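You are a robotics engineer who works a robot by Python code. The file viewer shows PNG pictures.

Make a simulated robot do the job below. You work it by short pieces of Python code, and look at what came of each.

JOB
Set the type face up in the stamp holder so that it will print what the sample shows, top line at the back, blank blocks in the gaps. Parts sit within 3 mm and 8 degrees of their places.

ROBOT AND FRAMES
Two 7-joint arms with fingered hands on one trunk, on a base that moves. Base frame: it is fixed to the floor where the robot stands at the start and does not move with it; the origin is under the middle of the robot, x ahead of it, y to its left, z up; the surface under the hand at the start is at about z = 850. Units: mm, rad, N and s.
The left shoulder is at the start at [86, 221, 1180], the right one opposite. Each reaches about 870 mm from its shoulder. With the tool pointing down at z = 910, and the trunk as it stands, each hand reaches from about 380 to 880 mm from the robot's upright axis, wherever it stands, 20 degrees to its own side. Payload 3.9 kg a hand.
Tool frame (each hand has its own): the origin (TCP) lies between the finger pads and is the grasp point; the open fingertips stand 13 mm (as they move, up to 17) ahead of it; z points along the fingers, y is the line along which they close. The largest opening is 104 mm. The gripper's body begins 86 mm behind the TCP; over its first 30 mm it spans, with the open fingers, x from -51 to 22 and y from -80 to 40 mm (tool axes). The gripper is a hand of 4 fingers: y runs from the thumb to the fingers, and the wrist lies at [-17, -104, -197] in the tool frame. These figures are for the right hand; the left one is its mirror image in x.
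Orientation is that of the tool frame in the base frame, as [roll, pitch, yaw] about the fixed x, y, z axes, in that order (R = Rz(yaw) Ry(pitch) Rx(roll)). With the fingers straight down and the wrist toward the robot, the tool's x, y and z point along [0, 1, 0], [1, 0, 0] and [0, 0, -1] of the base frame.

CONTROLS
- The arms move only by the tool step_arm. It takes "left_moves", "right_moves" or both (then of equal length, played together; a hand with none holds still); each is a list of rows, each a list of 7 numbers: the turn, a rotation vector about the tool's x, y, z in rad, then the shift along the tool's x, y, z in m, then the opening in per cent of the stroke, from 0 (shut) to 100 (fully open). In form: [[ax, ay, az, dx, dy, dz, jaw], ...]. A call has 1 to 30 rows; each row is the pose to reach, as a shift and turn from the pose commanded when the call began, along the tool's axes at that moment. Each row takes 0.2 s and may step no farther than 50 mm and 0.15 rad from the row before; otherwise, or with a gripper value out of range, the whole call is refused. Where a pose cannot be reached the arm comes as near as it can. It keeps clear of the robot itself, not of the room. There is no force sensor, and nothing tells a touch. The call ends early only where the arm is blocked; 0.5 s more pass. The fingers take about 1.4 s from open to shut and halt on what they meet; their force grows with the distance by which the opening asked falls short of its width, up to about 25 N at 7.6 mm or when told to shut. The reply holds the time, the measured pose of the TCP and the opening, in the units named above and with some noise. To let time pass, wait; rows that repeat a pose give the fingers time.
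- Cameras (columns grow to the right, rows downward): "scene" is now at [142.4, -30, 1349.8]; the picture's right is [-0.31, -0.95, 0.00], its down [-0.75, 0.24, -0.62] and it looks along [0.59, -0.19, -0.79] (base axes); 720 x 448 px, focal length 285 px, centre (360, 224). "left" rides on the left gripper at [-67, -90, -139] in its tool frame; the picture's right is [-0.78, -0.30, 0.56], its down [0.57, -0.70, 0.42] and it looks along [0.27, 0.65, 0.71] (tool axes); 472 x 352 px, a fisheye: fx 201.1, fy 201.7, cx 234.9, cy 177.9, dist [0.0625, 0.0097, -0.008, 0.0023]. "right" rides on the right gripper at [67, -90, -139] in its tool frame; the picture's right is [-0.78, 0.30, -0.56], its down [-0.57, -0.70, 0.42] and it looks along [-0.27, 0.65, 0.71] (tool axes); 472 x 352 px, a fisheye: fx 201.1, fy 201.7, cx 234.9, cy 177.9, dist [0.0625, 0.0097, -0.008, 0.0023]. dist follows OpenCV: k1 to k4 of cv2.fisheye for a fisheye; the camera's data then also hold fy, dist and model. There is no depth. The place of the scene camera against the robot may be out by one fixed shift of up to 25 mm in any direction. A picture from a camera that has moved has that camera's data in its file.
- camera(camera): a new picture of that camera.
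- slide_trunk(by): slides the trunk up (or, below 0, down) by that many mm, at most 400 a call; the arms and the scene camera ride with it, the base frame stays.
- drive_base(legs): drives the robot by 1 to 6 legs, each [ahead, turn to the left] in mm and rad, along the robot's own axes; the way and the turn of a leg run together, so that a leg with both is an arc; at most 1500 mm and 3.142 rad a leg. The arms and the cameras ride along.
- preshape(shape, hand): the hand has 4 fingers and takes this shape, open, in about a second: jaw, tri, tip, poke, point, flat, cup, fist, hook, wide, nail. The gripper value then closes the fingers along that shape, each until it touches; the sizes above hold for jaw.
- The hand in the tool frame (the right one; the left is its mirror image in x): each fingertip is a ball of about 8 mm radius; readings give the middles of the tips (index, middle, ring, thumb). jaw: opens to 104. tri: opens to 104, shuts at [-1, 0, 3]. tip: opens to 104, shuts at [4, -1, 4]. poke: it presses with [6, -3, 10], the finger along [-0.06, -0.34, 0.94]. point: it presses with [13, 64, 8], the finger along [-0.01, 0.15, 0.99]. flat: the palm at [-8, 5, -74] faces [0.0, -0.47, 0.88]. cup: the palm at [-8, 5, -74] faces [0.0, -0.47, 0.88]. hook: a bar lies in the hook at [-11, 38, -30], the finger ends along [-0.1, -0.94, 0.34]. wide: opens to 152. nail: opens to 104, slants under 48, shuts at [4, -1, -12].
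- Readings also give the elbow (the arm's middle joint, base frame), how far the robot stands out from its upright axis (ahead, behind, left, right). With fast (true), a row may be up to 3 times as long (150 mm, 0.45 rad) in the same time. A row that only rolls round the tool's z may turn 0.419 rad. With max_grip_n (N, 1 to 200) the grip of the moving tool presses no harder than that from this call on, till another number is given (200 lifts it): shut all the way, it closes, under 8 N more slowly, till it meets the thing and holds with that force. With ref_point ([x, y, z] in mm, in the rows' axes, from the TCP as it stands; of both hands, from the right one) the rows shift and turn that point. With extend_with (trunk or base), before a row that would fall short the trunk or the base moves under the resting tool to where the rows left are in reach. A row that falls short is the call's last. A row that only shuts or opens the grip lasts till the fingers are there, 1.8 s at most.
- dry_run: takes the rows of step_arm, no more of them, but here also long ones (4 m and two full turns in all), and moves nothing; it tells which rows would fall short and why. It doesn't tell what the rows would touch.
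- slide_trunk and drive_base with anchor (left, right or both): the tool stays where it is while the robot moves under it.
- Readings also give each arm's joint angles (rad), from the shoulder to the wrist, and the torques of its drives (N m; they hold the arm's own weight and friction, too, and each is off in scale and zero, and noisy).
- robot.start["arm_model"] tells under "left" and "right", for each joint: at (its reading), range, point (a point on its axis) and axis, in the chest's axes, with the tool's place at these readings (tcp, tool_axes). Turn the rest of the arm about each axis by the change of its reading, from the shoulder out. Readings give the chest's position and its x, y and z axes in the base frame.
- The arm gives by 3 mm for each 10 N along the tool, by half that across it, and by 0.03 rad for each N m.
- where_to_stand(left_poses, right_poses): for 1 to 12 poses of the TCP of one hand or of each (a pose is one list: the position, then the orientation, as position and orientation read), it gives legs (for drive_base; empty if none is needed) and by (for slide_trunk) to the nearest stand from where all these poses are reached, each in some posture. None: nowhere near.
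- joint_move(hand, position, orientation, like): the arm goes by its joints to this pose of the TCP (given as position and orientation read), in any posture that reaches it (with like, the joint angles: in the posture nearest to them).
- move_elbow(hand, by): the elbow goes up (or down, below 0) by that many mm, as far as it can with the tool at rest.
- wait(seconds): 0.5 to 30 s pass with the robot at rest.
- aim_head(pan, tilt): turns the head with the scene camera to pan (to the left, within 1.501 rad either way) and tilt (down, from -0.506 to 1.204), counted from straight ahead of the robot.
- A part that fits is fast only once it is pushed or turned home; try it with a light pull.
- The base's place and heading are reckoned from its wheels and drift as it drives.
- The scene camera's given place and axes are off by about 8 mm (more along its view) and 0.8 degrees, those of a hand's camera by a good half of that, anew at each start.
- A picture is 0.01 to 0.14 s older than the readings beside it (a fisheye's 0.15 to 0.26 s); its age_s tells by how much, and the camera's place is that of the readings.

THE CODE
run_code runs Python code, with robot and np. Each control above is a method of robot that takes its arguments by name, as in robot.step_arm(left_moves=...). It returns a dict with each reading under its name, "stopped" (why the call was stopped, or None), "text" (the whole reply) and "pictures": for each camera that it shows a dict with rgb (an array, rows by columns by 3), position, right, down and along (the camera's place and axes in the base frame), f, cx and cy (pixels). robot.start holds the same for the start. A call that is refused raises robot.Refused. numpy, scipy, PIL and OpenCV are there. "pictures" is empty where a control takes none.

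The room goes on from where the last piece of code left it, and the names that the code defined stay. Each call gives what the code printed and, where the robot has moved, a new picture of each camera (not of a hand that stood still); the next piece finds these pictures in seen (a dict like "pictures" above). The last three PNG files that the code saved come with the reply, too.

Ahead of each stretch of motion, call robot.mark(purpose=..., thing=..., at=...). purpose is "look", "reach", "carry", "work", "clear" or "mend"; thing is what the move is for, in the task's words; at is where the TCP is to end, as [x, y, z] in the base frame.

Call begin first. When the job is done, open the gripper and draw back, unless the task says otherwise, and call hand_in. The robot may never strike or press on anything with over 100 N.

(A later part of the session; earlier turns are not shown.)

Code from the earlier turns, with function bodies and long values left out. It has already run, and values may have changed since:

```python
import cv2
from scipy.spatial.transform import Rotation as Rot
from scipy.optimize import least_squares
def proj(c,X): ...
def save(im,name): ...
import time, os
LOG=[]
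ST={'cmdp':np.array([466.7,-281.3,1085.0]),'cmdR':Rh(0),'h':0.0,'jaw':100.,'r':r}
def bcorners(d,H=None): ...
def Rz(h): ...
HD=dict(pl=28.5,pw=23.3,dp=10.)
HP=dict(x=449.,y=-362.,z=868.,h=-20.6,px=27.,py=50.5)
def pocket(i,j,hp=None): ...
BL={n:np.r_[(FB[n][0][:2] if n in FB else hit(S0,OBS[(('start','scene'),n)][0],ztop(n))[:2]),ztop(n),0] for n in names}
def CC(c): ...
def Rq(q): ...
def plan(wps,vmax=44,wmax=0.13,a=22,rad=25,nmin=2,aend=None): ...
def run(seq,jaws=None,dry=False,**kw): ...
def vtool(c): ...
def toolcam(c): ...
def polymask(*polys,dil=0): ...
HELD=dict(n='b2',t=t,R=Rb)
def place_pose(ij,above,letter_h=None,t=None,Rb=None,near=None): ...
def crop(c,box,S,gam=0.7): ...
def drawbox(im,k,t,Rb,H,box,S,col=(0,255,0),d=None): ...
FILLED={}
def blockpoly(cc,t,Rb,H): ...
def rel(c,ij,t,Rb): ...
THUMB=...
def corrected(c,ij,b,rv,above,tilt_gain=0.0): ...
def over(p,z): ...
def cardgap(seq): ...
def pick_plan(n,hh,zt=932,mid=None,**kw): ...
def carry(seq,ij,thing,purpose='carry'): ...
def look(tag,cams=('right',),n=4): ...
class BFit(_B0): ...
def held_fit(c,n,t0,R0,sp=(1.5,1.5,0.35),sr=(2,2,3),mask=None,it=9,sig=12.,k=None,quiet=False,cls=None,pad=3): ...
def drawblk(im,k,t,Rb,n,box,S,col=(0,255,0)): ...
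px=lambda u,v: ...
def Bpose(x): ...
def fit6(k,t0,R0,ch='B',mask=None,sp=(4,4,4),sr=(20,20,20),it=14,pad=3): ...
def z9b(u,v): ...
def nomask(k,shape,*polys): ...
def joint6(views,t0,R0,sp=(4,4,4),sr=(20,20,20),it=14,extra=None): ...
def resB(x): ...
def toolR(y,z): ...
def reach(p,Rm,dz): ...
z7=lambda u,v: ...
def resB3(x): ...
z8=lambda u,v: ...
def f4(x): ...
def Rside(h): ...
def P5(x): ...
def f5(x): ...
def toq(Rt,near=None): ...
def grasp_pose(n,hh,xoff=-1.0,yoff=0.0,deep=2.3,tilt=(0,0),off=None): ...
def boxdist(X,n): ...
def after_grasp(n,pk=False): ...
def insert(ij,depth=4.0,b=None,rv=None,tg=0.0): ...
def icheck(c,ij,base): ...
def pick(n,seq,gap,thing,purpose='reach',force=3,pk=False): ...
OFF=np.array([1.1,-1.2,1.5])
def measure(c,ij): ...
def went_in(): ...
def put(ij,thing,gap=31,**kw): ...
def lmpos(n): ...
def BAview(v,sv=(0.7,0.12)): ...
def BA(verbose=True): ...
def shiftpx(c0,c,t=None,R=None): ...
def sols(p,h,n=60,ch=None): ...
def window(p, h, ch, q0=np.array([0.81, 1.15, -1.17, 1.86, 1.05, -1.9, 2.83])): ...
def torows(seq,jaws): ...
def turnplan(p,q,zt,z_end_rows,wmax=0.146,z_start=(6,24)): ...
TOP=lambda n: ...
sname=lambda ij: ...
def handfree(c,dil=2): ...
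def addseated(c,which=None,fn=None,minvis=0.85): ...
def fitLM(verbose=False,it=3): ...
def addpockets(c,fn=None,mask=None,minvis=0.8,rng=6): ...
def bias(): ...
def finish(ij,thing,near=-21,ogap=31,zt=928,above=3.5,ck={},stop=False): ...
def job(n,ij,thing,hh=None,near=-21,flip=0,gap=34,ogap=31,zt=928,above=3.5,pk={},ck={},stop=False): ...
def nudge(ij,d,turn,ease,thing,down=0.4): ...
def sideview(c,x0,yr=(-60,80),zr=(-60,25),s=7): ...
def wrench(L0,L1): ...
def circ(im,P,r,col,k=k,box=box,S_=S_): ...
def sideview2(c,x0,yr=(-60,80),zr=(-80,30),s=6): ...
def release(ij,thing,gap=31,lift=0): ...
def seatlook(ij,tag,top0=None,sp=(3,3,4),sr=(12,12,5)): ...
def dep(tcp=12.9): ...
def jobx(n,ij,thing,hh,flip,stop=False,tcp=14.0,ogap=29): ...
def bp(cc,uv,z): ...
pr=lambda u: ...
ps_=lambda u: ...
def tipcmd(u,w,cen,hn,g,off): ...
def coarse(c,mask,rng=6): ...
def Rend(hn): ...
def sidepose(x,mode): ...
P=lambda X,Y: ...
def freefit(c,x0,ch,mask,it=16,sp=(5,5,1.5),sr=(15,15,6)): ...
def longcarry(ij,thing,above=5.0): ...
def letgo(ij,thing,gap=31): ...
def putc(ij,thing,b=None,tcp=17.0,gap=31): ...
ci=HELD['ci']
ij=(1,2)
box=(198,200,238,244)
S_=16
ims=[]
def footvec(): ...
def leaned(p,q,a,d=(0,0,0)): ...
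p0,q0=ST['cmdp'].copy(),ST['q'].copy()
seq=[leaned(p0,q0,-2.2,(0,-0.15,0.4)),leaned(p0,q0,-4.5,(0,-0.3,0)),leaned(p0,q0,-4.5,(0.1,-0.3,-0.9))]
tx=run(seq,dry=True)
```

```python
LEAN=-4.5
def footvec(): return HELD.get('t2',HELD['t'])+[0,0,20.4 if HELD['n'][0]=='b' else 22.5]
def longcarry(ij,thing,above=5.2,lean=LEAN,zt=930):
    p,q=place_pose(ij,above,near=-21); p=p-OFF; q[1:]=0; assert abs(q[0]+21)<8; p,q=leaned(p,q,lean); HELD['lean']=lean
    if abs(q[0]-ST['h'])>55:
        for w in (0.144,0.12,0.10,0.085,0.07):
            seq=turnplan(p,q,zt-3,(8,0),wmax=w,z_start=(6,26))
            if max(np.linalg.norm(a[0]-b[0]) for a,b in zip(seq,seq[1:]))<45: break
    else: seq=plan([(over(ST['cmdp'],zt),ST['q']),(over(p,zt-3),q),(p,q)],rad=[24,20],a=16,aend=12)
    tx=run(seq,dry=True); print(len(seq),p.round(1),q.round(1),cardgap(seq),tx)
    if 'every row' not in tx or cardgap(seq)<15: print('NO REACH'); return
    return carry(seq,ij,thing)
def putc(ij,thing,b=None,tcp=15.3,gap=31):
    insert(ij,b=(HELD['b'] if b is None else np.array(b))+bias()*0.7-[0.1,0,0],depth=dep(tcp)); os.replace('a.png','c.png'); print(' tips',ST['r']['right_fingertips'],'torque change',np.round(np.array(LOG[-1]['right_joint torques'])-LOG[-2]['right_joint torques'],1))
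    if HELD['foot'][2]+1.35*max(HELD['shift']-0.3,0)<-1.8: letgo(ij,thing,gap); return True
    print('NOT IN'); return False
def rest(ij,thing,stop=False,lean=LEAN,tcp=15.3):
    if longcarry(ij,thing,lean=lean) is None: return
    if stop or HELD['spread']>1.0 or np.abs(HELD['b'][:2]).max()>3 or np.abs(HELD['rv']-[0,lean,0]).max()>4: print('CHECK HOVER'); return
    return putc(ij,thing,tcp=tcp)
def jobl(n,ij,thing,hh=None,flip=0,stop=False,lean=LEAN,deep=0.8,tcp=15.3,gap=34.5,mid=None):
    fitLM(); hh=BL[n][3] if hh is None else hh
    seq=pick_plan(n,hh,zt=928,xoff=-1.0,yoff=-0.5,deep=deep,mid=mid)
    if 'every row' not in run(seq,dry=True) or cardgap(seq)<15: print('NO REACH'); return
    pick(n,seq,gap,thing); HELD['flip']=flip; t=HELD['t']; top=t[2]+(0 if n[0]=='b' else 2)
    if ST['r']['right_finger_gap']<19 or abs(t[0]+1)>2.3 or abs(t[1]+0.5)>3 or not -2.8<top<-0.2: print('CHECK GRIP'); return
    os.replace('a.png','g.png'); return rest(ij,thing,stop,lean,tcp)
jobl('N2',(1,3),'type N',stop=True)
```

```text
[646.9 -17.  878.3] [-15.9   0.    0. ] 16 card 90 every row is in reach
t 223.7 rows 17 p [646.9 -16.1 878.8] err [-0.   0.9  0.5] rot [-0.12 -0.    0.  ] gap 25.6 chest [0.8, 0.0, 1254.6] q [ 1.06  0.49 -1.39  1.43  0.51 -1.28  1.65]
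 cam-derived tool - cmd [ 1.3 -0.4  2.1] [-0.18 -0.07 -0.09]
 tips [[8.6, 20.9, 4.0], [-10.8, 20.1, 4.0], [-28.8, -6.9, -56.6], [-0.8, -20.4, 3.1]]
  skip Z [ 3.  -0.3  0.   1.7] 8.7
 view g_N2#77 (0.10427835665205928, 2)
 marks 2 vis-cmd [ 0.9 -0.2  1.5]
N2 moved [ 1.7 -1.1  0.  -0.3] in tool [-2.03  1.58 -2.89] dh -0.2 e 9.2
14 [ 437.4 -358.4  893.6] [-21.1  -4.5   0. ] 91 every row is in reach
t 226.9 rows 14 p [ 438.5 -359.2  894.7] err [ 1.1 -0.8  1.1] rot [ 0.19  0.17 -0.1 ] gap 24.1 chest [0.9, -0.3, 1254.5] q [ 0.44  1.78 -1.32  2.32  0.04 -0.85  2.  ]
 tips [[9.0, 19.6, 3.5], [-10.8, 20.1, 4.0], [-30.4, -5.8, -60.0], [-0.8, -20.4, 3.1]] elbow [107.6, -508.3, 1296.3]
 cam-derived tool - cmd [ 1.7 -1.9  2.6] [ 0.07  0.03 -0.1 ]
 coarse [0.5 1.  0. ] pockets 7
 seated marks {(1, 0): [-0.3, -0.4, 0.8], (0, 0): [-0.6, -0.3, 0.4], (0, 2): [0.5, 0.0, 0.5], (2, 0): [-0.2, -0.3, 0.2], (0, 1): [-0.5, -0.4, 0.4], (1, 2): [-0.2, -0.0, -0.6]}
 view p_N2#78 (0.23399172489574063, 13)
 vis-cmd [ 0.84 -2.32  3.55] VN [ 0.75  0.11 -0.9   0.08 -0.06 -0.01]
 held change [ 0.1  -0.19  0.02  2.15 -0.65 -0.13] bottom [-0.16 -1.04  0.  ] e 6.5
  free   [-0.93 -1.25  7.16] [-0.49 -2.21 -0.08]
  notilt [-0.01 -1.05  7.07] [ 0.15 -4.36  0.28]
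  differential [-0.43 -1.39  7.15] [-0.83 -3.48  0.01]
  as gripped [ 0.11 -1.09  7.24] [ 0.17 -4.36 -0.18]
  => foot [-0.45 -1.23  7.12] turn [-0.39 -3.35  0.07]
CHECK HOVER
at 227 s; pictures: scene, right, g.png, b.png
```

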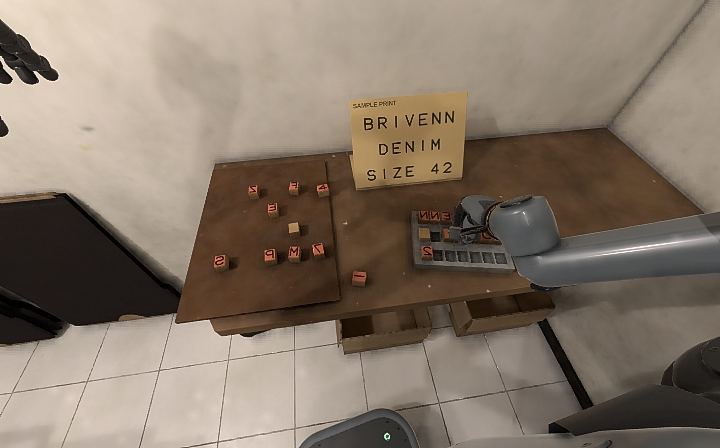

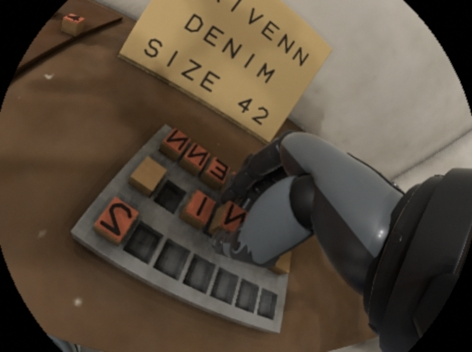

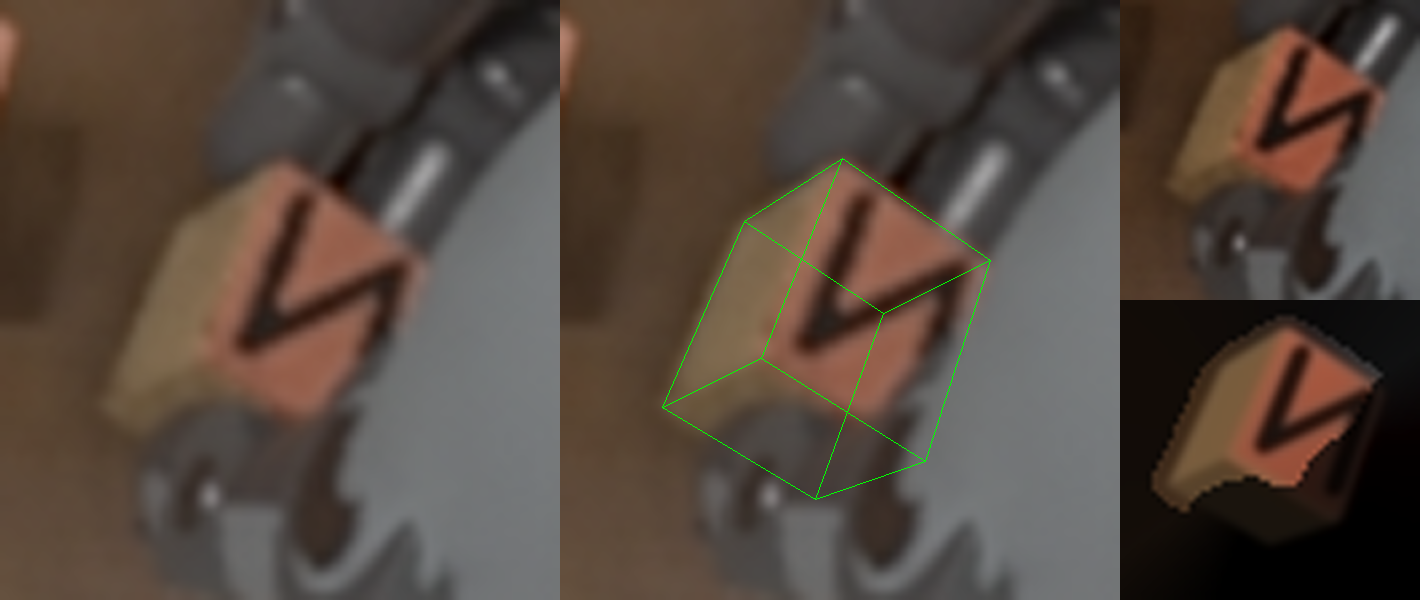

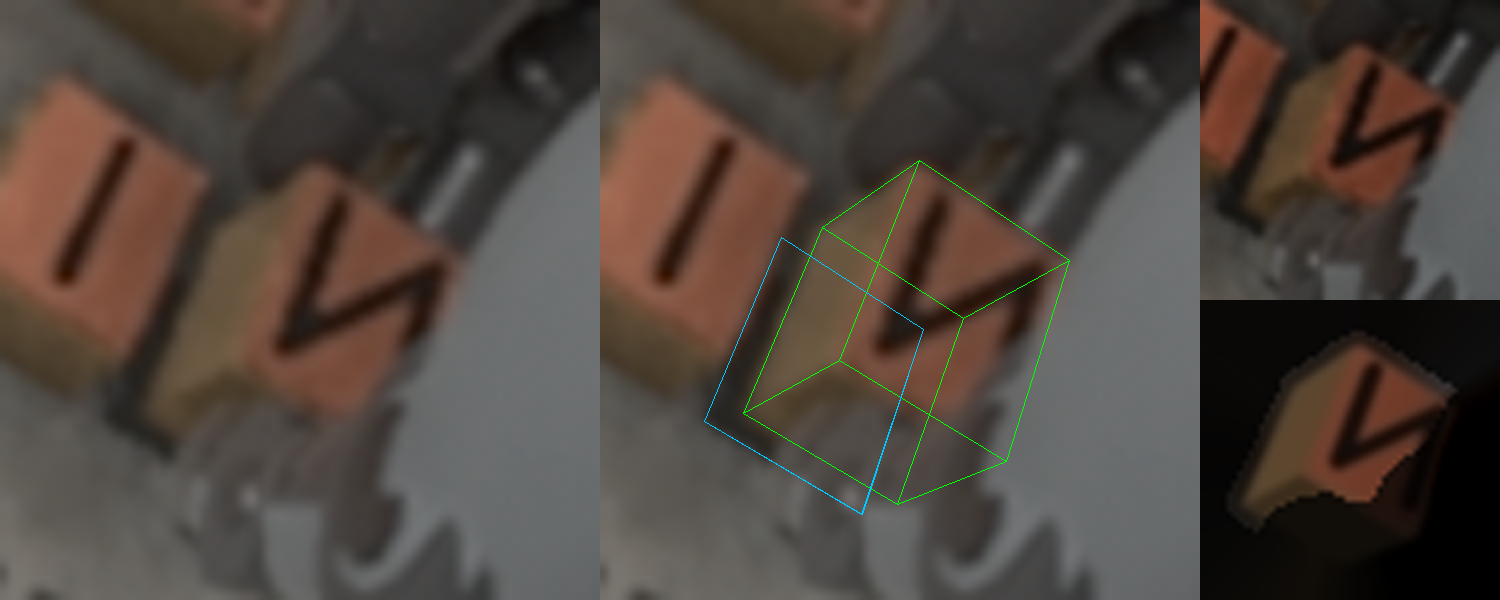

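```python
putc((1,3),'type N',tcp=15.8)
```

```text
t 227.8 rows 3 p [ 437.5 -359.   885. ] err [-0.7 -1.4  2.4] rot [ 0.08  0.21 -0.02] gap 24.6 chest [0.9, -0.2, 1254.2] q [ 0.43  1.74 -1.32  2.3   0.02 -0.86  2.  ]
 cam-derived tool - cmd [ 1.4 -0.2  4.1] [ 0.11  0.12 -0.06]
 coarse [1.  0.5 0. ] pockets 6
 seated marks {(1, 0): [0.0, -0.2, 0.4], (0, 0): [-0.2, -0.1, 0.2], (2, 0): [-0.0, -0.2, 0.7], (0, 1): [0.0, -0.2, -0.2]}
 view i_N2#79 (0.1747208043489617, 10)
 held back by [-0.5   1.   -0.55] TCP over rim 15.2 foot if unmoved [-0.48  0.65 -4.35] [-0.8  -3.37  0.  ] shift px [9. 9.]
 tips [[9.0, 19.6, 3.5], [-10.8, 20.1, 4.0], [-30.4, -5.8, -60.0], [-1.1, -20.1, 3.3]] torque change [-1.8 -0.7 -1.5 -0.2  0.6  0.5 -0. ]
NOT IN
at 228 s; pictures: scene, right, c.png
```

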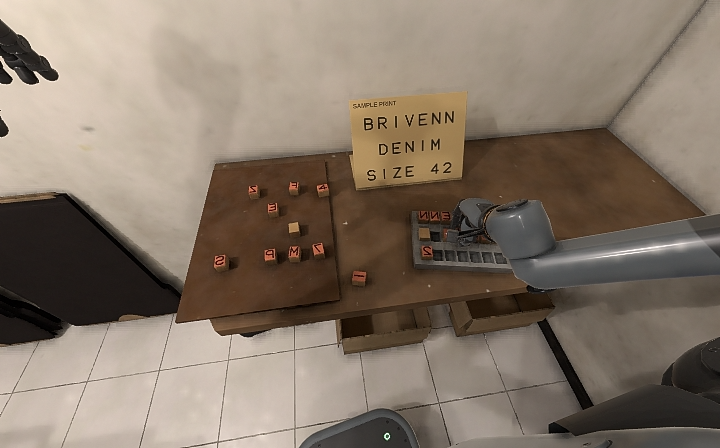

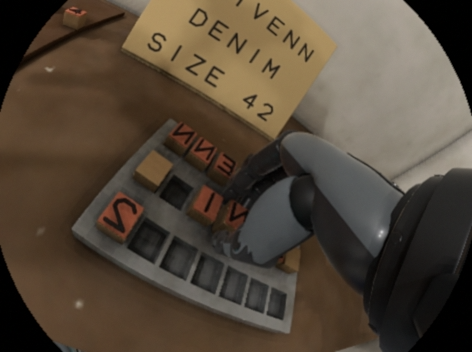

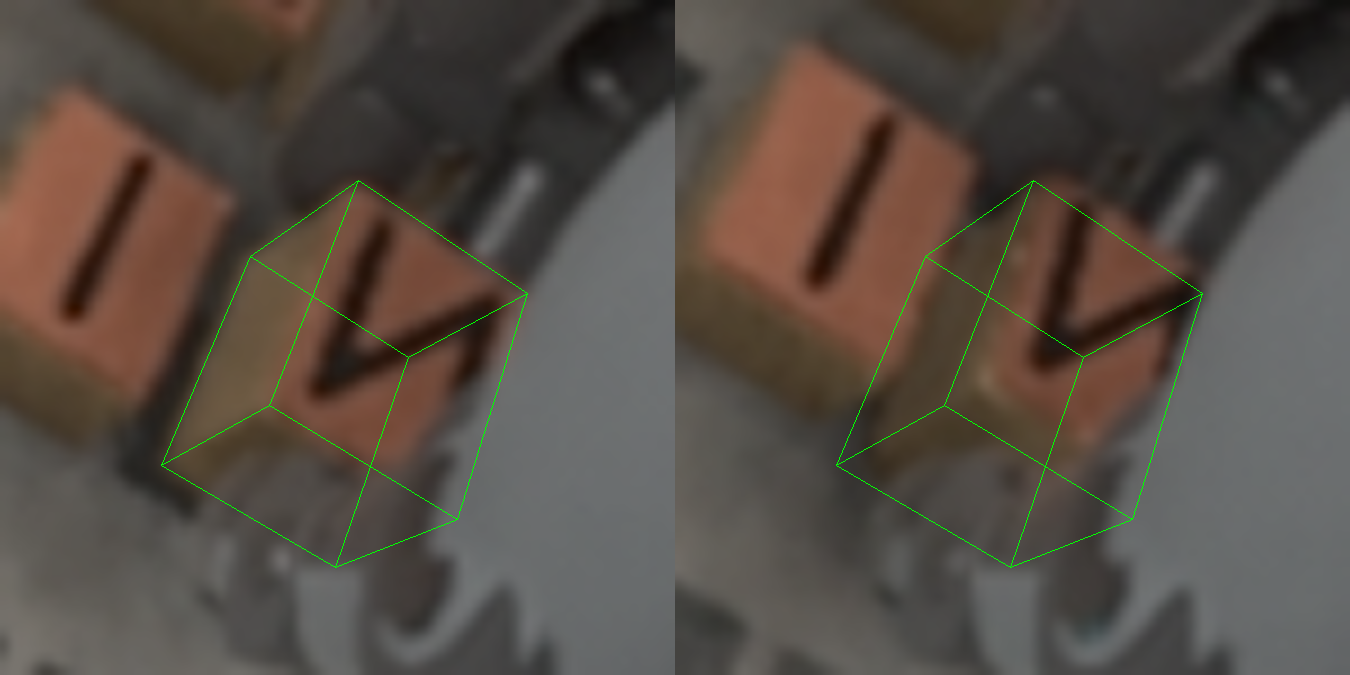

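```python
ci=HELD['ci']; ij=(1,3); cc=CC(ci); mask=~polymask(THUMB)&~polymask(blockpoly(cc,pocket(1,2)+[0,0,15.2],Rz(HP['h']),15.2),dil=1)
T_,B_=bcorners(dict(L=27,W=22,H=22.5)); out=[]
for dz,a,b in ((-4,8,0),(-5,10,5),(-3,5,-5)):
    t0=HELD['t']+[0,0,dz]; R0=Rot.from_rotvec(np.radians([a,b,0])).as_matrix()@HELD['R']
    ta,Ra,Fa=held_fit(ci,'N2',t0,R0,cls=BFit,mask=mask,sp=(2,1.5,3),sr=(10,10,4),it=14); p_,Rm=vtool(ci)
    print('  t',ta.round(1),[v.round(2) for v in rel(ci,ij,ta,Ra)],'corners',(((B_@Ra.T+ta)@Rm.T+p_-pocket(*ij))@Rz(HP['h'])).round(1).tolist()); out.append((ta,Ra,Fa))
ta,Ra,Fa=min(out,key=lambda o:np.mean(np.minimum(o[2].e,40)**2))
box=(200,190,258,245); S_=11; im=crop(ci,box,S_,0.55); im2=drawblk(im.copy(),toolcam(ci),ta,Ra,'N2',box,S_); drawbox(im2,cc,pocket(*ij),Rz(HP['h']),0.01,box,S_,(0,200,255),dict(L=HD['pl'],W=HD['pw']))
save(np.hstack([im,im2]),'a.png'); wrench(LOG[-2],LOG[-1])
```

```text
held change [-0.38  0.92 -0.85  3.75 -2.68 -0.64] bottom [-1.46 -0.53 -1.13] e 8.4
  t [-2.4  2.5 -7.7] [array([-3.99, -0.53,  0.8 ]), array([-2.56,  7.5 ,  0.15])] corners [[9.3, 10.5, -1.4], [9.5, -11.5, -0.5], [-17.3, -11.5, 3.1], [-17.4, 10.5, 2.1]]
 held change [-0.32  0.84  0.02  1.82 -7.6  -1.18] bottom [-3.34  0.13 -0.05] e 8.4
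  t [-2.4  2.4 -7.9] [array([-4.12, -0.45,  0.93]), array([-2.52,  7.59,  0.13])] corners [[9.2, 10.5, -1.3], [9.3, -11.5, -0.4], [-17.4, -11.4, 3.2], [-17.6, 10.5, 2.2]]
 held change [-0.44  1.01 -1.72  6.69  2.22 -0.09] bottom [ 0.41 -1.58 -2.05] e 8.4
  t [-2.5  2.6 -7.6] [array([-3.86, -0.61,  0.68]), array([-2.63,  7.43,  0.17])] corners [[9.5, 10.4, -1.6], [9.6, -11.6, -0.6], [-17.2, -11.6, 2.9], [-17.3, 10.4, 1.9]]
footC [-0.1 -1.   5.9] [4.6] [ 0.05 -0.71 -0.33  0.21 -0.05 -0.11  0.02]
footFront [ 0.2 -1.   5.8] [5.6] [-0.01 -0.71 -0.38  0.27 -0.07 -0.12  0.03]
footBack [-0.4 -1.   5.8] [3.8] [ 0.1  -0.7  -0.28  0.16 -0.04 -0.09  0.02]
footRight [ 0.  -0.7  5.6] [5.2] [ 0.05 -0.61 -0.32  0.2  -0.03 -0.12  0.06]
footLeft [-0.3 -1.3  6.2] [5.] [ 0.07 -0.81 -0.32  0.19 -0.07 -0.1  -0.  ]
fingers [-0.8 -1.   5.7] [2.8] [ 0.2  -0.67 -0.2   0.1  -0.02 -0.07  0.  ]
thumb [ 0.4 -1.   5.9] [6.5] [-0.05 -0.72 -0.41  0.3  -0.08 -0.13  0.03]
thumblink [ 0.5 -0.4  5.4] [8.9] [-0.02 -0.5  -0.36  0.2  -0.05 -0.17  0.1 ]
thumblink2 [-0.  -0.3  5.5] [9.8] [ 0.1  -0.46 -0.25  0.07 -0.03 -0.16  0.12]
at 228 s; pictures: a.png
```

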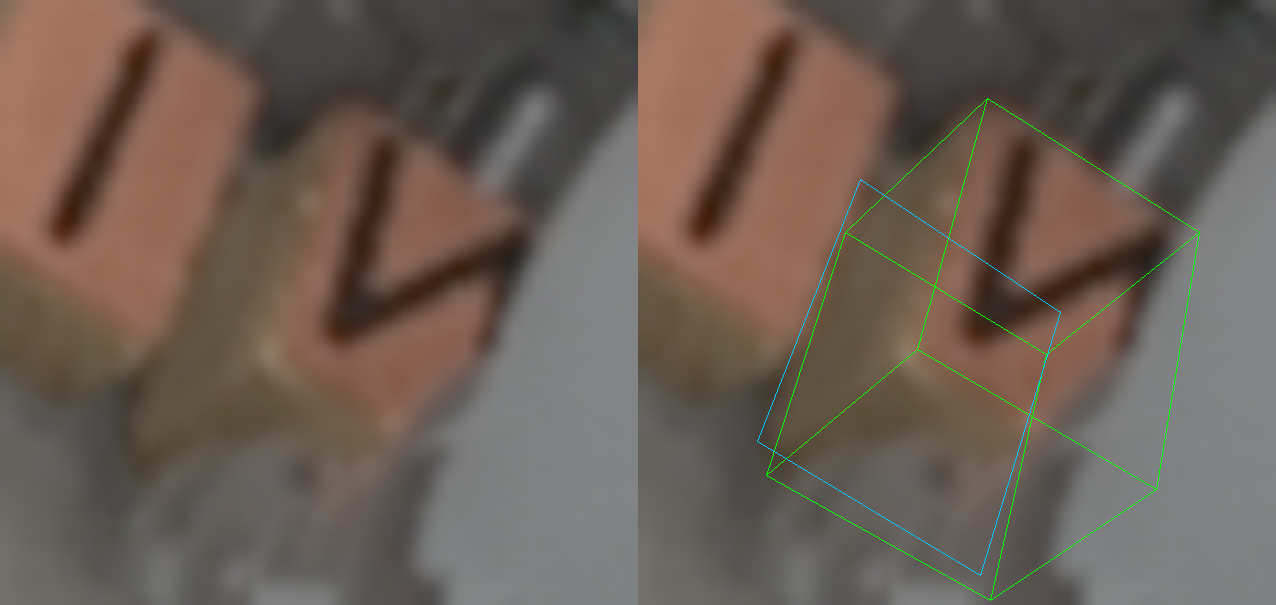

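```python
Rh_=Rz(HP['h'])
def inhold(cc,uv,z,ij): 
    s=least_squares(lambda x:proj(cc,pocket(*ij)+Rh_@np.r_[x,z])-uv,[0,0]); return s.x.round(2)
box=(205,218,230,240); S_=32; im=crop(ci,box,S_,1.0).astype(float); lo,hi=np.percentile(im,[1,99]); im=np.clip((im-lo)/(hi-lo)*255,0,255).astype(np.uint8)
im2=im.copy(); drawbox(im2,cc,pocket(*ij),Rh_,0.01,box,S_,(0,200,255),dict(L=HD['pl'],W=HD['pw']))
for dx in (-2,-4):
    a,b=[(proj(cc,pocket(*ij)+Rh_@np.array([-14.03+dx,y,0]))-box[:2]+0.5)*S_ for y in(11.45,0)]; cv2.line(im2,tuple(a.astype(int)),tuple(b.astype(int)),(255,255,0),1)
save(np.hstack([im,im2]),'a.png')
print('corner',inhold(cc,np.array([135,470])/11+[200,190]-0.5,0,ij),'TCP',(Rh_.T@(vtool(ci)[0]-pocket(*ij))).round(2))
```

```text
corner [-15.49   9.32] TCP [-2.97  2.9  15.18]
at 228 s; pictures: a.png
```

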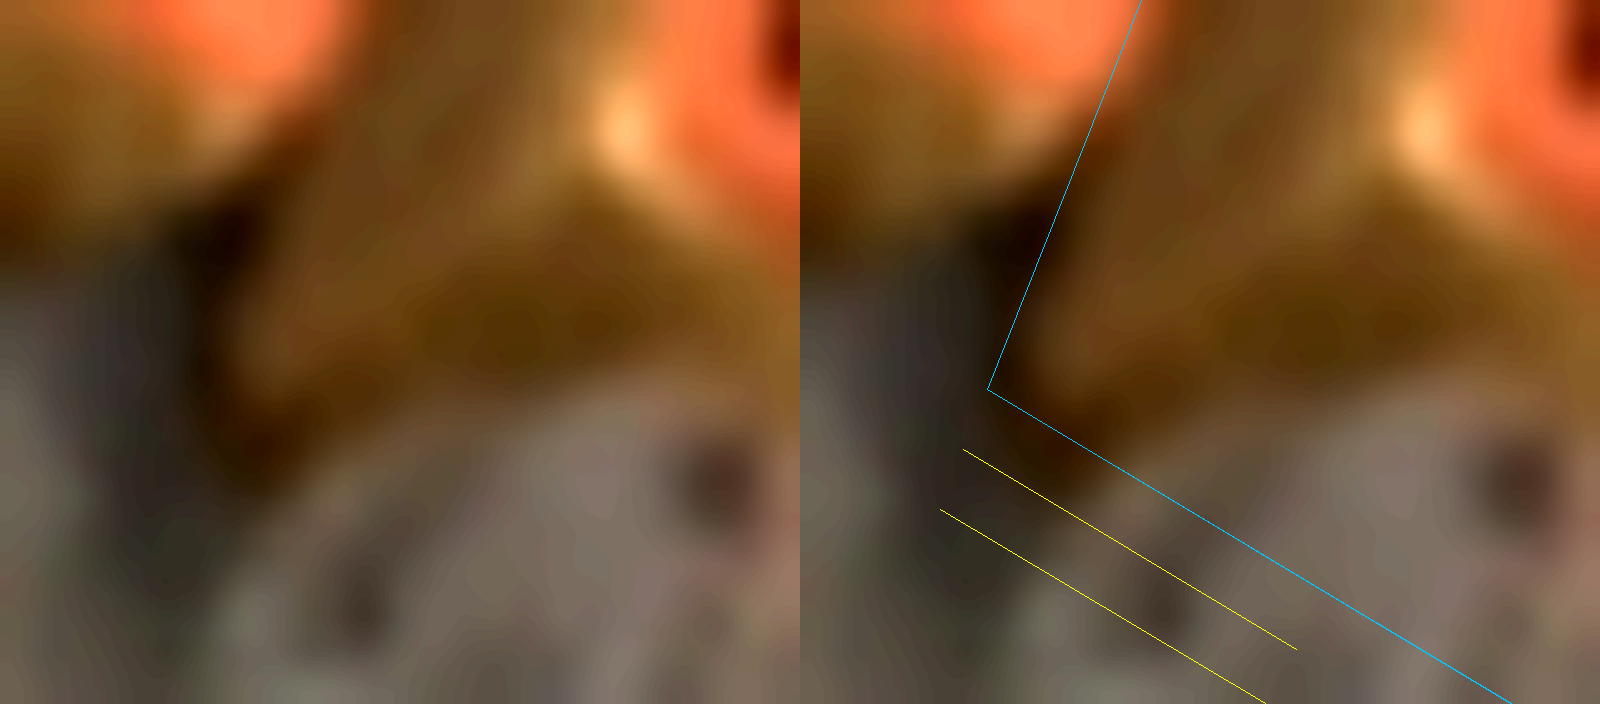

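```python
p0,q0=ST['cmdp'].copy(),ST['q'].copy()
seq=[(p0+Rh_@np.array(d),q0) for d in([0.4,0.1,1.8],[1.8,0.4,2.4],[3.0,0.6,2.2])]
robot.mark(purpose='mend',thing='type N',at=seq[-1][0].round().tolist())
r=run(seq); print(r['right_fingertips'],r['right_joint torques'],LOG[-3]['right_joint torques'])
def refit(tag,ij,t0,R0):
    c=look(tag); addpockets(c,rng=2.5); BA(); cc=CC(c); n=HELD['n']; mask=~polymask(THUMB)
    if (ij[0],ij[1]-1) in FILLED: mask&=~polymask(blockpoly(cc,pocket(ij[0],ij[1]-1)+[0,0,15.2],Rz(HP['h']),15.2),dil=1)
    ta,Ra,Fa=held_fit(c,n,t0,R0,cls=BFit,mask=mask,sp=(2,1.5,1.5),sr=(6,6,4),it=12); p_,Rm=vtool(c); T_,B_=bcorners(dict(L=27,W=22,H=20.4 if n[0]=='b' else 22.5))
    print('  t',ta.round(1),[v.round(2) for v in rel(c,ij,ta,Ra)],'corners',(((B_@Ra.T+ta)@Rm.T+p_-pocket(*ij))@Rz(HP['h'])).round(1).tolist(),'TCP',(Rh_.T@(p_-pocket(*ij))).round(2))
    box=(200,190,258,245); S_=11; im=crop(c,box,S_,0.55); im2=drawblk(im.copy(),toolcam(c),ta,Ra,n,box,S_); drawbox(im2,cc,pocket(*ij),Rz(HP['h']),0.01,box,S_,(0,200,255),dict(L=HD['pl'],W=HD['pw'])); save(np.hstack([im,im2]),'a.png')
    box=(205,218,230,240); S_=28; im=crop(c,box,S_,1.0).astype(float); lo,hi=np.percentile(im,[1,99]); im=np.clip((im-lo)/(hi-lo)*255,0,255).astype(np.uint8); save(np.hstack([im,drawbox(im.copy(),cc,pocket(*ij),Rh_,0.01,box,S_,(0,200,255),dict(L=HD['pl'],W=HD['pw']))]),'b.png')
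    return c,ta,Ra
c,ta,Ra=refit('n_N2',(1,3),ta,Ra)
```

```text
t 228.7 rows 3 p [ 440.8 -359.   886.9] err [-0.5 -0.8  2.1] rot [ 0.03  0.23 -0.14] gap 23.9 chest [0.9, -0.4, 1254.0] q [ 0.44  1.74 -1.32  2.29  0.03 -0.86  1.99]
[[9.0, 19.6, 3.5], [-10.8, 20.1, 4.0], [-30.4, -5.8, -60.0], [-1.1, -20.1, 3.3]] [8.03, 7.71, 6.92, 1.86, -1.12, -0.15, 0.18] [6.94, 8.89, 6.58, 1.91, -1.04, -0.39, 0.11]
 cam-derived tool - cmd [ 0.5 -0.4  2. ] [ 0.09  0.23 -0.14]
 coarse [0.5 0.  0. ] pockets 7
 seated marks {(1, 0): [-0.1, -0.3, 0.1], (0, 0): [-0.3, -0.2, 0.2], (2, 0): [-0.0, -0.2, 0.6], (0, 1): [-0.3, -0.3, -0.3]}
 view n_N2#80 (0.2106321462939106, 11)
 held change [-0.01 -0.55  0.76 -1.05 -0.79  0.07] bottom [-0.31 -0.15  0.83] e 7.3
  t [-2.4  1.9 -7. ] [array([-1.79, -0.06,  0.49]), array([-3.37,  6.52, -0.08])] corners [[11.6, 10.9, -1.7], [11.6, -11.1, -0.4], [-15.2, -11.0, 2.7], [-15.2, 11.0, 1.4]] TCP [-0.66  3.68 15.7 ]
at 229 s; pictures: scene, a.png, b.png
```

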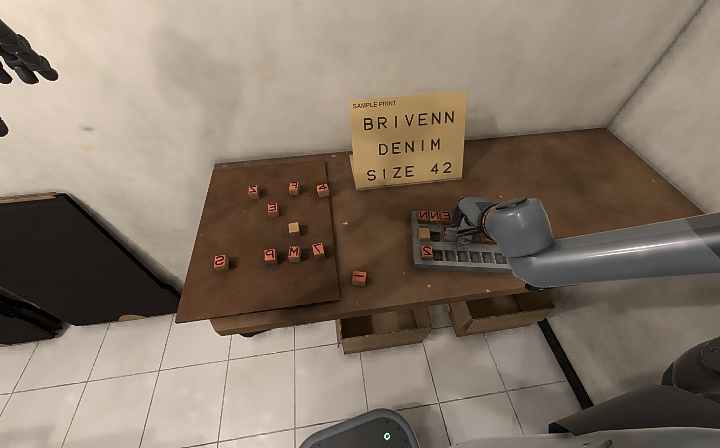

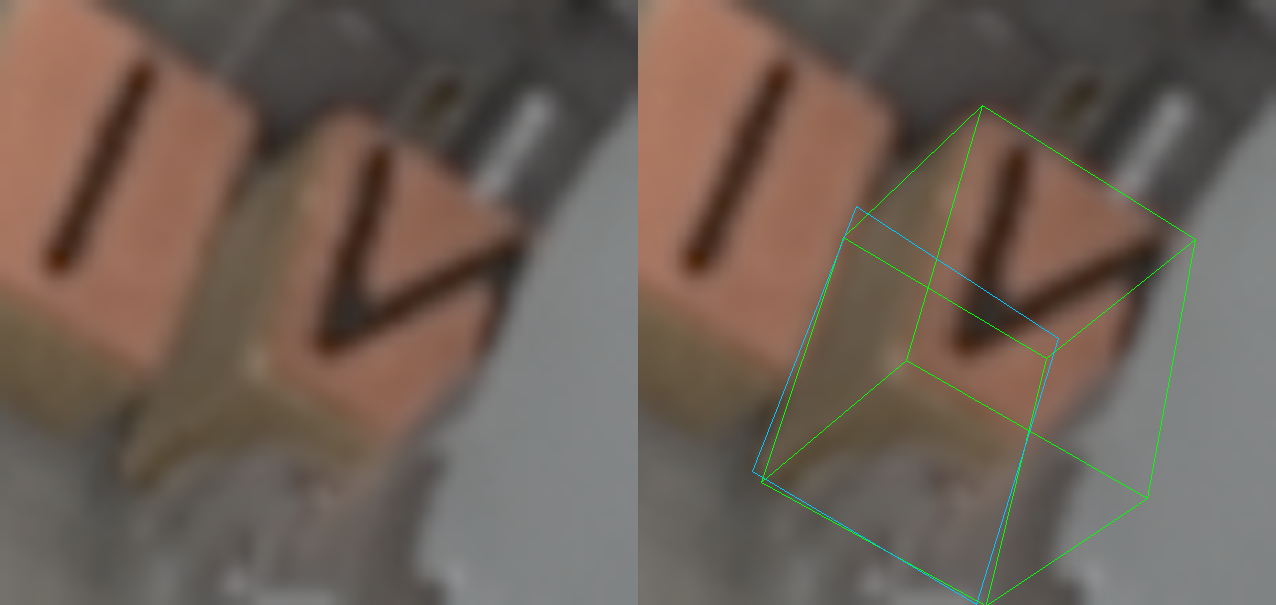

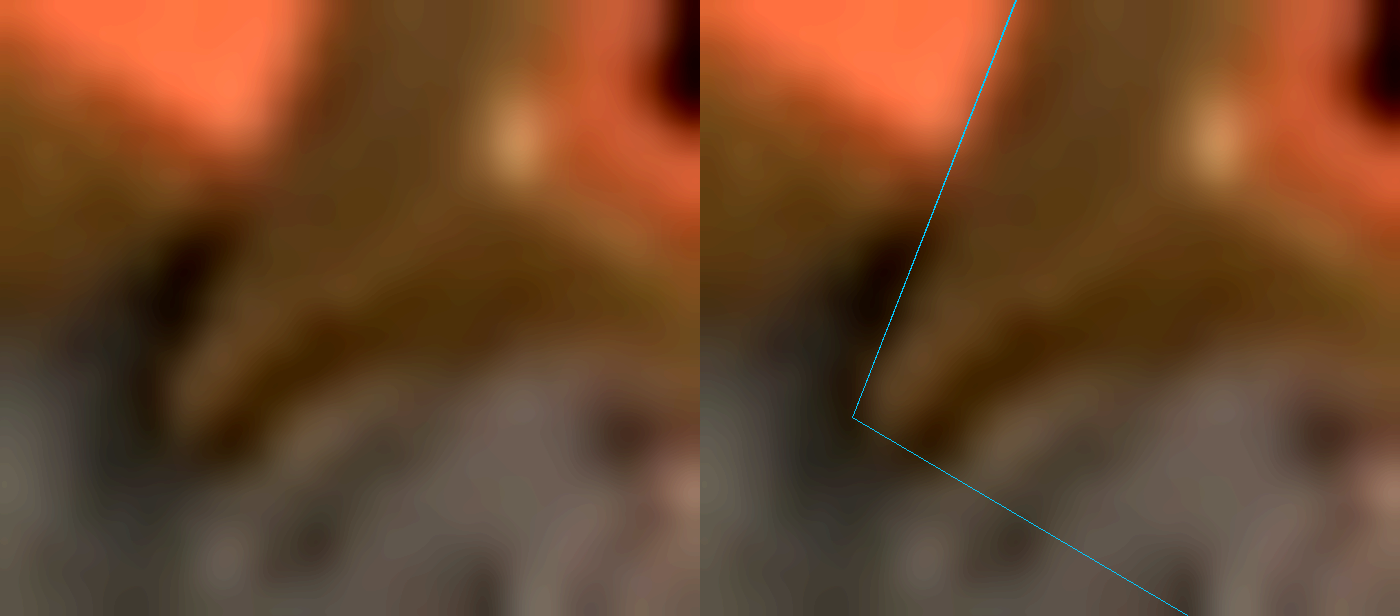

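```python
p0,q0=ST['cmdp'].copy(),ST['q'].copy(); p1=p0+Rh_@np.array([1.3,0,0.2])
robot.mark(purpose='mend',thing='type N',at=p1.round().tolist()); run([(p1,q0)])
c=letgo((1,3),'type N',31.5)
```

```text
t 229.1 rows 1 p [ 441.1 -359.1  887.1] err [-1.4 -0.4  2.1] rot [ 0.01  0.18 -0.08] gap 23.9 chest [0.9, -0.5, 1254.0] q [ 0.44  1.74 -1.32  2.29  0.03 -0.86  1.99]
t 231.0 rows 3 p [ 442.5 -358.6  891.9] err [0.  0.1 0.9] rot [ 0.01  0.18 -0.08] gap 30.0 chest [1.4, -0.4, 1254.0] q [ 0.44  1.76 -1.31  2.3   0.05 -0.85  1.98]
 cam-derived tool - cmd [ 1.6 -0.5  1.9] [ 0.1   0.14 -0.05]
 coarse [0.5 0.5 0. ] pockets 7
 seated marks {(1, 0): [-0.1, -0.0, 0.5], (0, 0): [-0.2, -0.0, 0.0], (2, 0): [-0.0, -0.1, 0.6], (0, 1): [-0.1, -0.2, -0.0], (1, 2): [-0.3, 0.3, 0.2]}
 view o_N2#81 (0.17679183232931747, 12)
 tips [[8.7, 23.1, 4.4], [-11.0, 23.4, 3.9], [-30.3, -6.8, -57.4], [-0.6, -23.9, 3.3]] TCP over rim 21.6
   [ 1.9 -1.4 13.   0.1  0.9  0.2] 7.2
   [-0.2  0.  15.9  2.   1.8  0. ] 7.6
 at seated height: xy [ 0.6 -0.5] tilt [0.1 0.9 0.2]
at 231 s; pictures: scene, right, a.png
```

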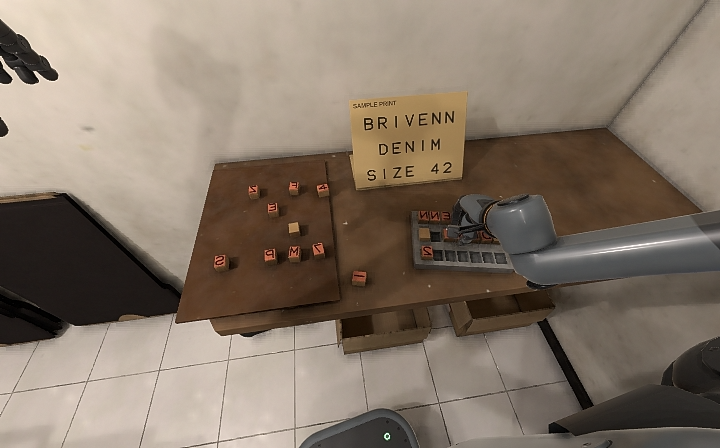

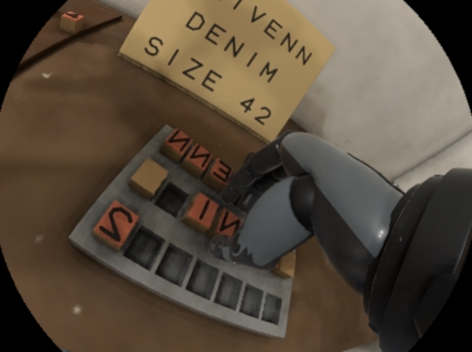

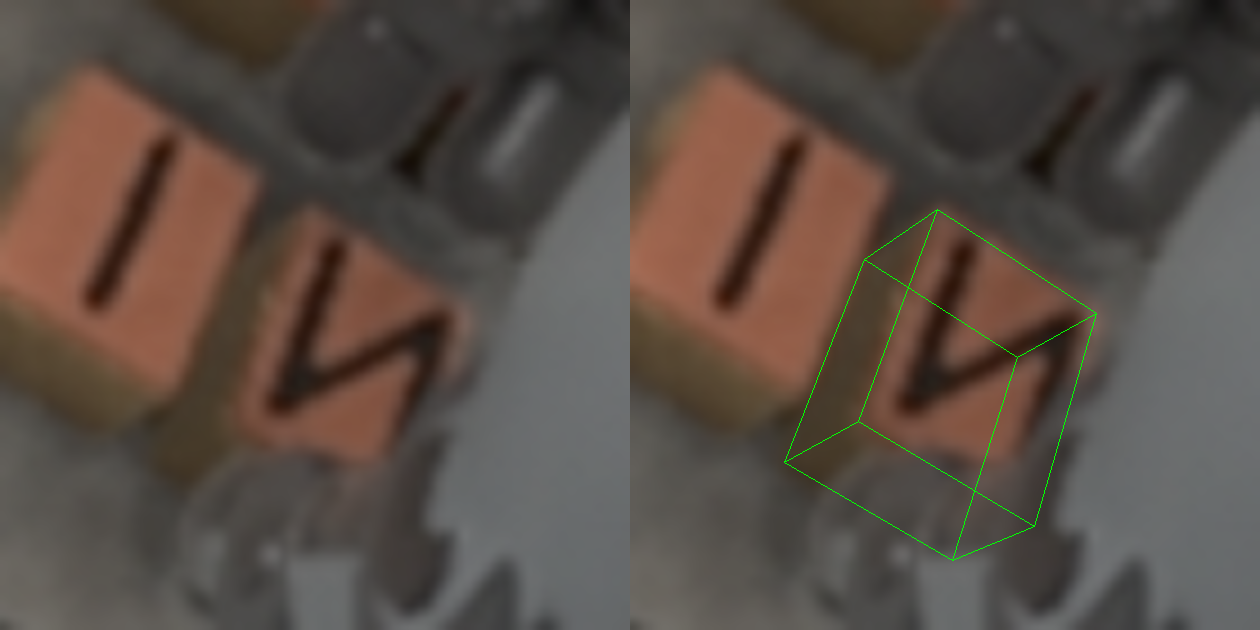

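```python
def insertl(ij,b=None,tcp=15.6):
    c=HELD['c']; n=HELD['n']; b=np.array(HELD['b'] if b is None else b,float)+bias()*0.5; Rh_=Rz(HP['h']); base=vtool(c)[0]-c['cmd'][0]; hb=Rh_.T@base
    dp=np.array([0.5,0.75,0.4])*(np.array([1.2,-0.65,1.7])-hb); b=b+dp; depth=dep(tcp); print(' hover offset',hb.round(2),'expected change',dp.round(2),'depth',round(depth,1))
    P=lambda x,z:(lambda pq:(pq[0]+Rh_@[x,0,0],pq[1]))(corrected(c,ij,b,HELD['rv'],z))
    r=run([P(0.8,2.4),P(0.8,0.2),P(-0.4,-0.4),P(-0.1,-depth)]); c=look('i_'+n); addpockets(c,rng=2.5); BA(False)
    return icheck(c,ij,base)
def putc(ij,thing,b=None,tcp=15.6,gap=31.5):
    L0=LOG[-1]; insertl(ij,b,tcp); os.replace('a.png','c.png'); print(' tips',ST['r']['right_fingertips'],'torque change',np.round(np.array(LOG[-1]['right_joint torques'])-L0['right_joint torques'],1))
    if HELD['foot'][2]+1.35*max(HELD['shift']-0.3,0)<-1.8: letgo(ij,thing,gap); return True
    print('NOT IN'); return False
def jobl(n,ij,thing,hh=None,flip=0,stop=False,lean=LEAN,deep=0.8,tcp=15.6,gap=35,mid=None):
    fitLM(); hh=BL[n][3] if hh is None else hh
    seq=pick_plan(n,hh,zt=928,xoff=-0.6,yoff=-0.5,deep=deep,mid=mid)
    if 'every row' not in run(seq,dry=True) or cardgap(seq)<15: print('NO REACH'); return
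    pick(n,seq,gap,thing); HELD['flip']=flip; t=HELD['t']; top=t[2]+(0 if n[0]=='b' else 2)
    if ST['r']['right_finger_gap']<19 or abs(t[0]+1)>2.3 or abs(t[1]+0.5)>3 or not -2.8<top<-0.2: print('CHECK GRIP'); return
    os.replace('a.png','g.png'); return rest(ij,thing,stop,lean,tcp)
jobl('M',(1,1),'type M',stop=True)
```

```text
[512.5   6.  878.3] [-16.3   0.    0. ] 15 card 161 every row is in reach
t 235.6 rows 16 p [512.5   6.1 879.6] err [-0.   0.1  1.3] rot [-0.06 -0.2   0.  ] gap 19.9 chest [0.5, 0.3, 1252.4] q [ 0.94  0.57 -1.44  1.88  0.36 -1.57  1.87]
 cam-derived tool - cmd [ 2.3 -1.4  2.4] [-0.05 -0.26 -0.17]
 tips [[8.0, 17.9, 4.8], [-10.6, 19.2, 4.5], [-30.3, -6.8, -57.4], [-0.4, -20.7, 2.7]]
  skip E2 [ 3.2 -1.2  0.   1. ] 11.6
 view g_M#82 (0.11730532241289088, 3)
 marks 3 vis-cmd [ 1.5 -0.7  1.2]
M moved [-0.4 -0.1  0.   0.4] in tool [-0.97 -1.48 -3.19] dh 0.5 e 9.7
13 [ 459.6 -310.3  893.5] [-21.8  -4.5   0. ] 150 every row is in reach
t 238.6 rows 13 p [ 459.7 -311.9  895. ] err [ 0.1 -1.6  1.5] rot [ 0.01 -0.13 -0.03] gap 19.6 chest [0.1, 0.2, 1252.7] q [ 0.5   1.6  -1.3   2.33  0.12 -1.04  1.92]
 tips [[8.0, 17.9, 4.8], [-10.6, 19.2, 4.5], [-30.1, -5.2, -59.8], [-0.4, -20.7, 2.7]] elbow [137.8, -503.1, 1254.2]
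 cam-derived tool - cmd [ 1.4 -0.7  1.8] [ 0.17 -0.19 -0.32]
 coarse [-0.5  1.   0. ] pockets 5
  skip (1, 6) [0.3 0.1 0. ] 8.2
 seated marks {(1, 0): [0.5, 0.3, 1.2], (0, 0): [0.9, 0.2, 0.3], (2, 0): [0.1, 0.2, 0.3], (1, 5): [0.5, -1.1, -2.7]}
 view p_M#83 (0.14422255716157759, 9)
 vis-cmd [ 1.94 -1.9   1.27] VN [ 0.7   0.31  1.27 -0.06  0.03  0.13]
 held change [ 0.04 -0.35  0.1  -1.67  0.6  -0.13] bottom [0.27 0.31 0.09] e 9.4
  free   [ 1.33 -0.03  4.89] [ 0.66 -6.1  -0.04]
  notilt [ 0.79 -0.25  4.88] [ 0.1  -4.43 -0.57]
  differential [1.01 0.09 4.9 ] [ 0.92 -5.2  -0.19]
  as gripped [ 1.01 -0.3   4.96] [ 0.08 -4.43 -0.19]
  => foot [ 1.04 -0.07  4.89] turn [ 0.56 -5.24 -0.27]
CHECK HOVER
at 239 s; pictures: scene, right, g.png, b.png
```

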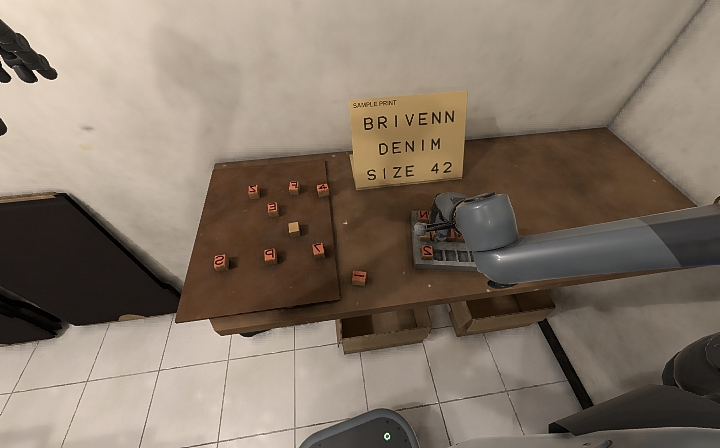

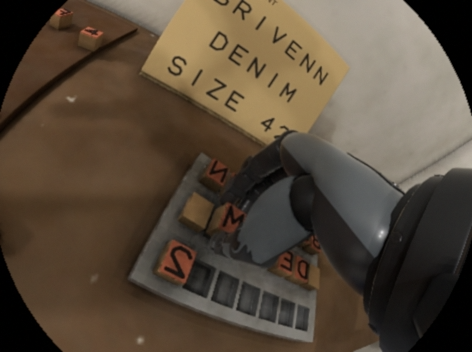

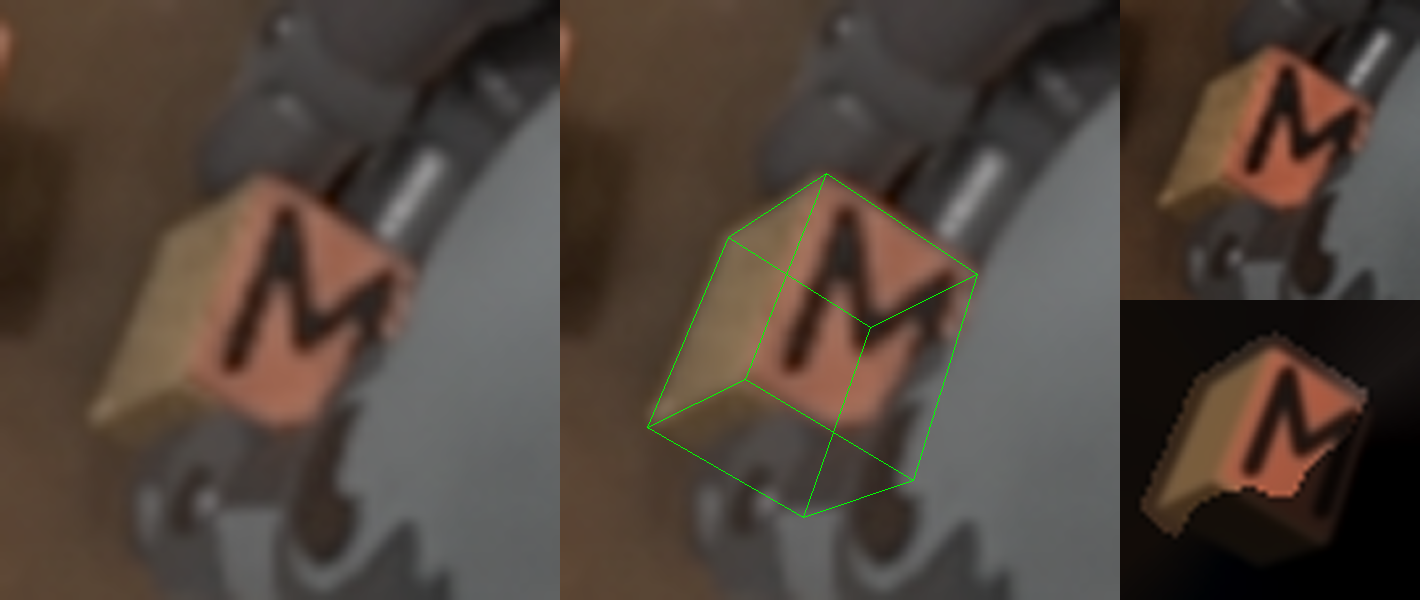

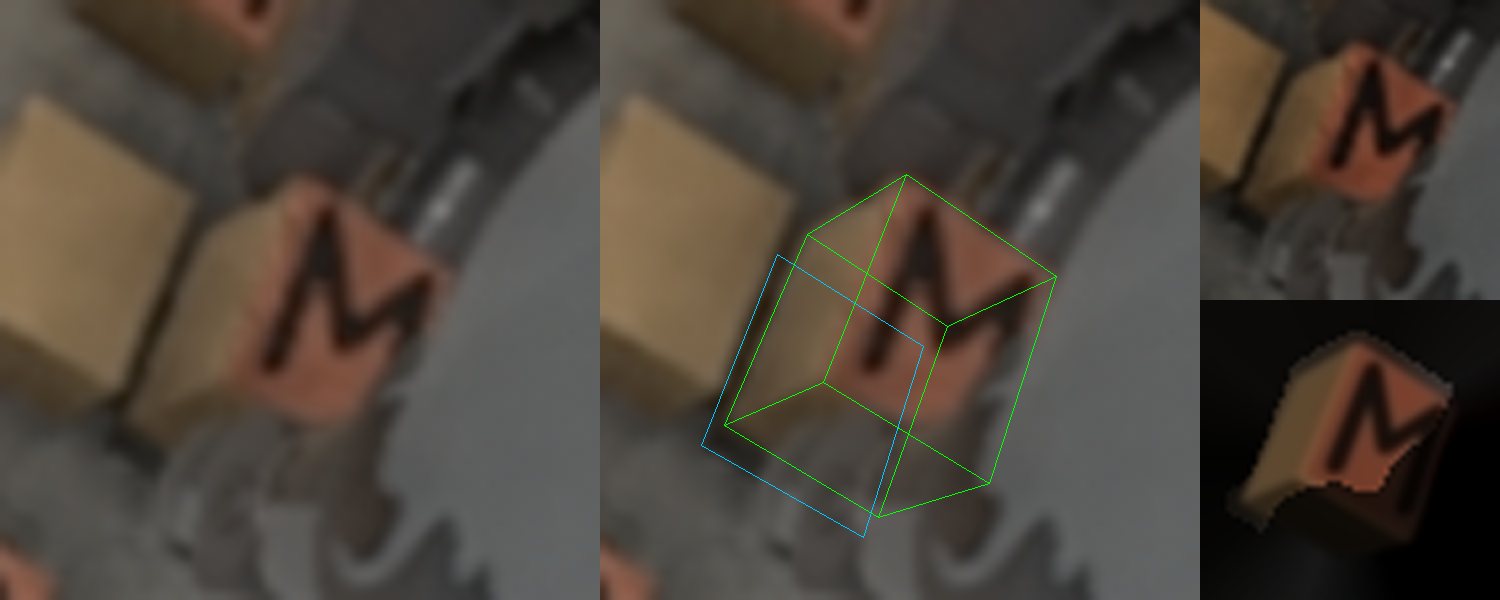

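```python
def insertl(ij,b=None,tcp=15.6):
    c=HELD['c']; n=HELD['n']; b=np.array(HELD['b'] if b is None else b,float)+bias()*0.5; Rh_=Rz(HP['h']); base=vtool(c)[0]-c['cmd'][0]; hb=Rh_.T@base
    dp=np.array([0.3,0.75,0.4])*(np.array([2.2 if ij[1]<=1 else 1.2,-0.65,1.7])-hb); b=b+dp; depth=dep(tcp); print(' hover offset',hb.round(2),'expected change',dp.round(2),'depth',round(depth,1))
    P=lambda x,z:(lambda pq:(pq[0]+Rh_@[x,0,0],pq[1]))(corrected(c,ij,b,HELD['rv'],z))
    r=run([P(0.7,2.4),P(0.7,0.2),P(-0.4,-0.4),P(-0.1,-depth)]); c=look('i_'+n); addpockets(c,rng=2.5); BA(False)
    return icheck(c,ij,base)
putc((1,1),'type M')
```

```text
hover offset [ 2.5  -1.06  1.27] expected change [-0.09  0.31  0.17] depth 3.7
t 239.6 rows 4 p [ 460.6 -309.9  885.3] err [2.2 0.3 0.6] rot [ 0.01 -0.13  0.21] gap 19.5 chest [0.6, 0.2, 1252.7] q [ 0.49  1.58 -1.3   2.31  0.09 -1.03  1.92]
 cam-derived tool - cmd [ 1.3 -0.9  2.7] [ 0.   -0.22  0.  ]
 coarse [-0.5  0.5  0. ] pockets 5
 seated marks {(1, 6): [0.3, 0.5, -2.6], (1, 0): [-0.1, -0.1, 0.6], (2, 0): [-0.0, -0.1, 0.3], (1, 5): [0.2, -0.8, -0.8]}
 view i_M#84 (0.15929278140393188, 9)
 held back by [-0.46  0.54  1.61] TCP over rim 17.2 foot if unmoved [-0.51  0.2  -2.26] [ 0.85 -5.32  0.28] shift px [ 0.07 -0.04]
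 tips [[8.0, 17.9, 4.8], [-10.6, 19.2, 4.5], [-30.1, -5.2, -59.8], [-0.4, -20.7, 2.7]] torque change [-0.5  0.7 -1.   1.4  0.5  0.2 -0. ]
t 241.4 rows 3 p [ 457.9 -310.7  891.6] err [-0.5 -0.5  0.9] rot [-0.04 -0.11  0.16] gap 32.8 chest [0.3, 0.3, 1252.7] q [ 0.49  1.6  -1.3   2.32  0.11 -1.03  1.92]
 cam-derived tool - cmd [ 1.4 -0.   0.9] [ 0.1  -0.07 -0.06]
 coarse [0.  0.5 0. ] pockets 5
 seated marks {(1, 6): [0.7, -0.2, -4.1], (1, 0): [0.5, 0.7, -0.1], (2, 0): [0.2, 0.5, 0.0], (1, 5): [0.7, -1.2, -3.3]}
 view o_M#85 (0.16733467378773173, 9)
 tips [[9.2, 23.9, 4.2], [-11.1, 24.3, 4.6], [-30.5, -5.9, -53.6], [0.3, -25.6, 2.9]] TCP over rim 19.9
   [-0.4 -0.2 15.   0.1  0.2 -0.4] 7.3
   [-2.   0.8 17.1  1.5  0.8 -0.5] 7.5
 at seated height: xy [-0.3 -0.3] tilt [ 0.1  0.2 -0.4]
at 241 s; pictures: scene, right, c.png, a.png
```

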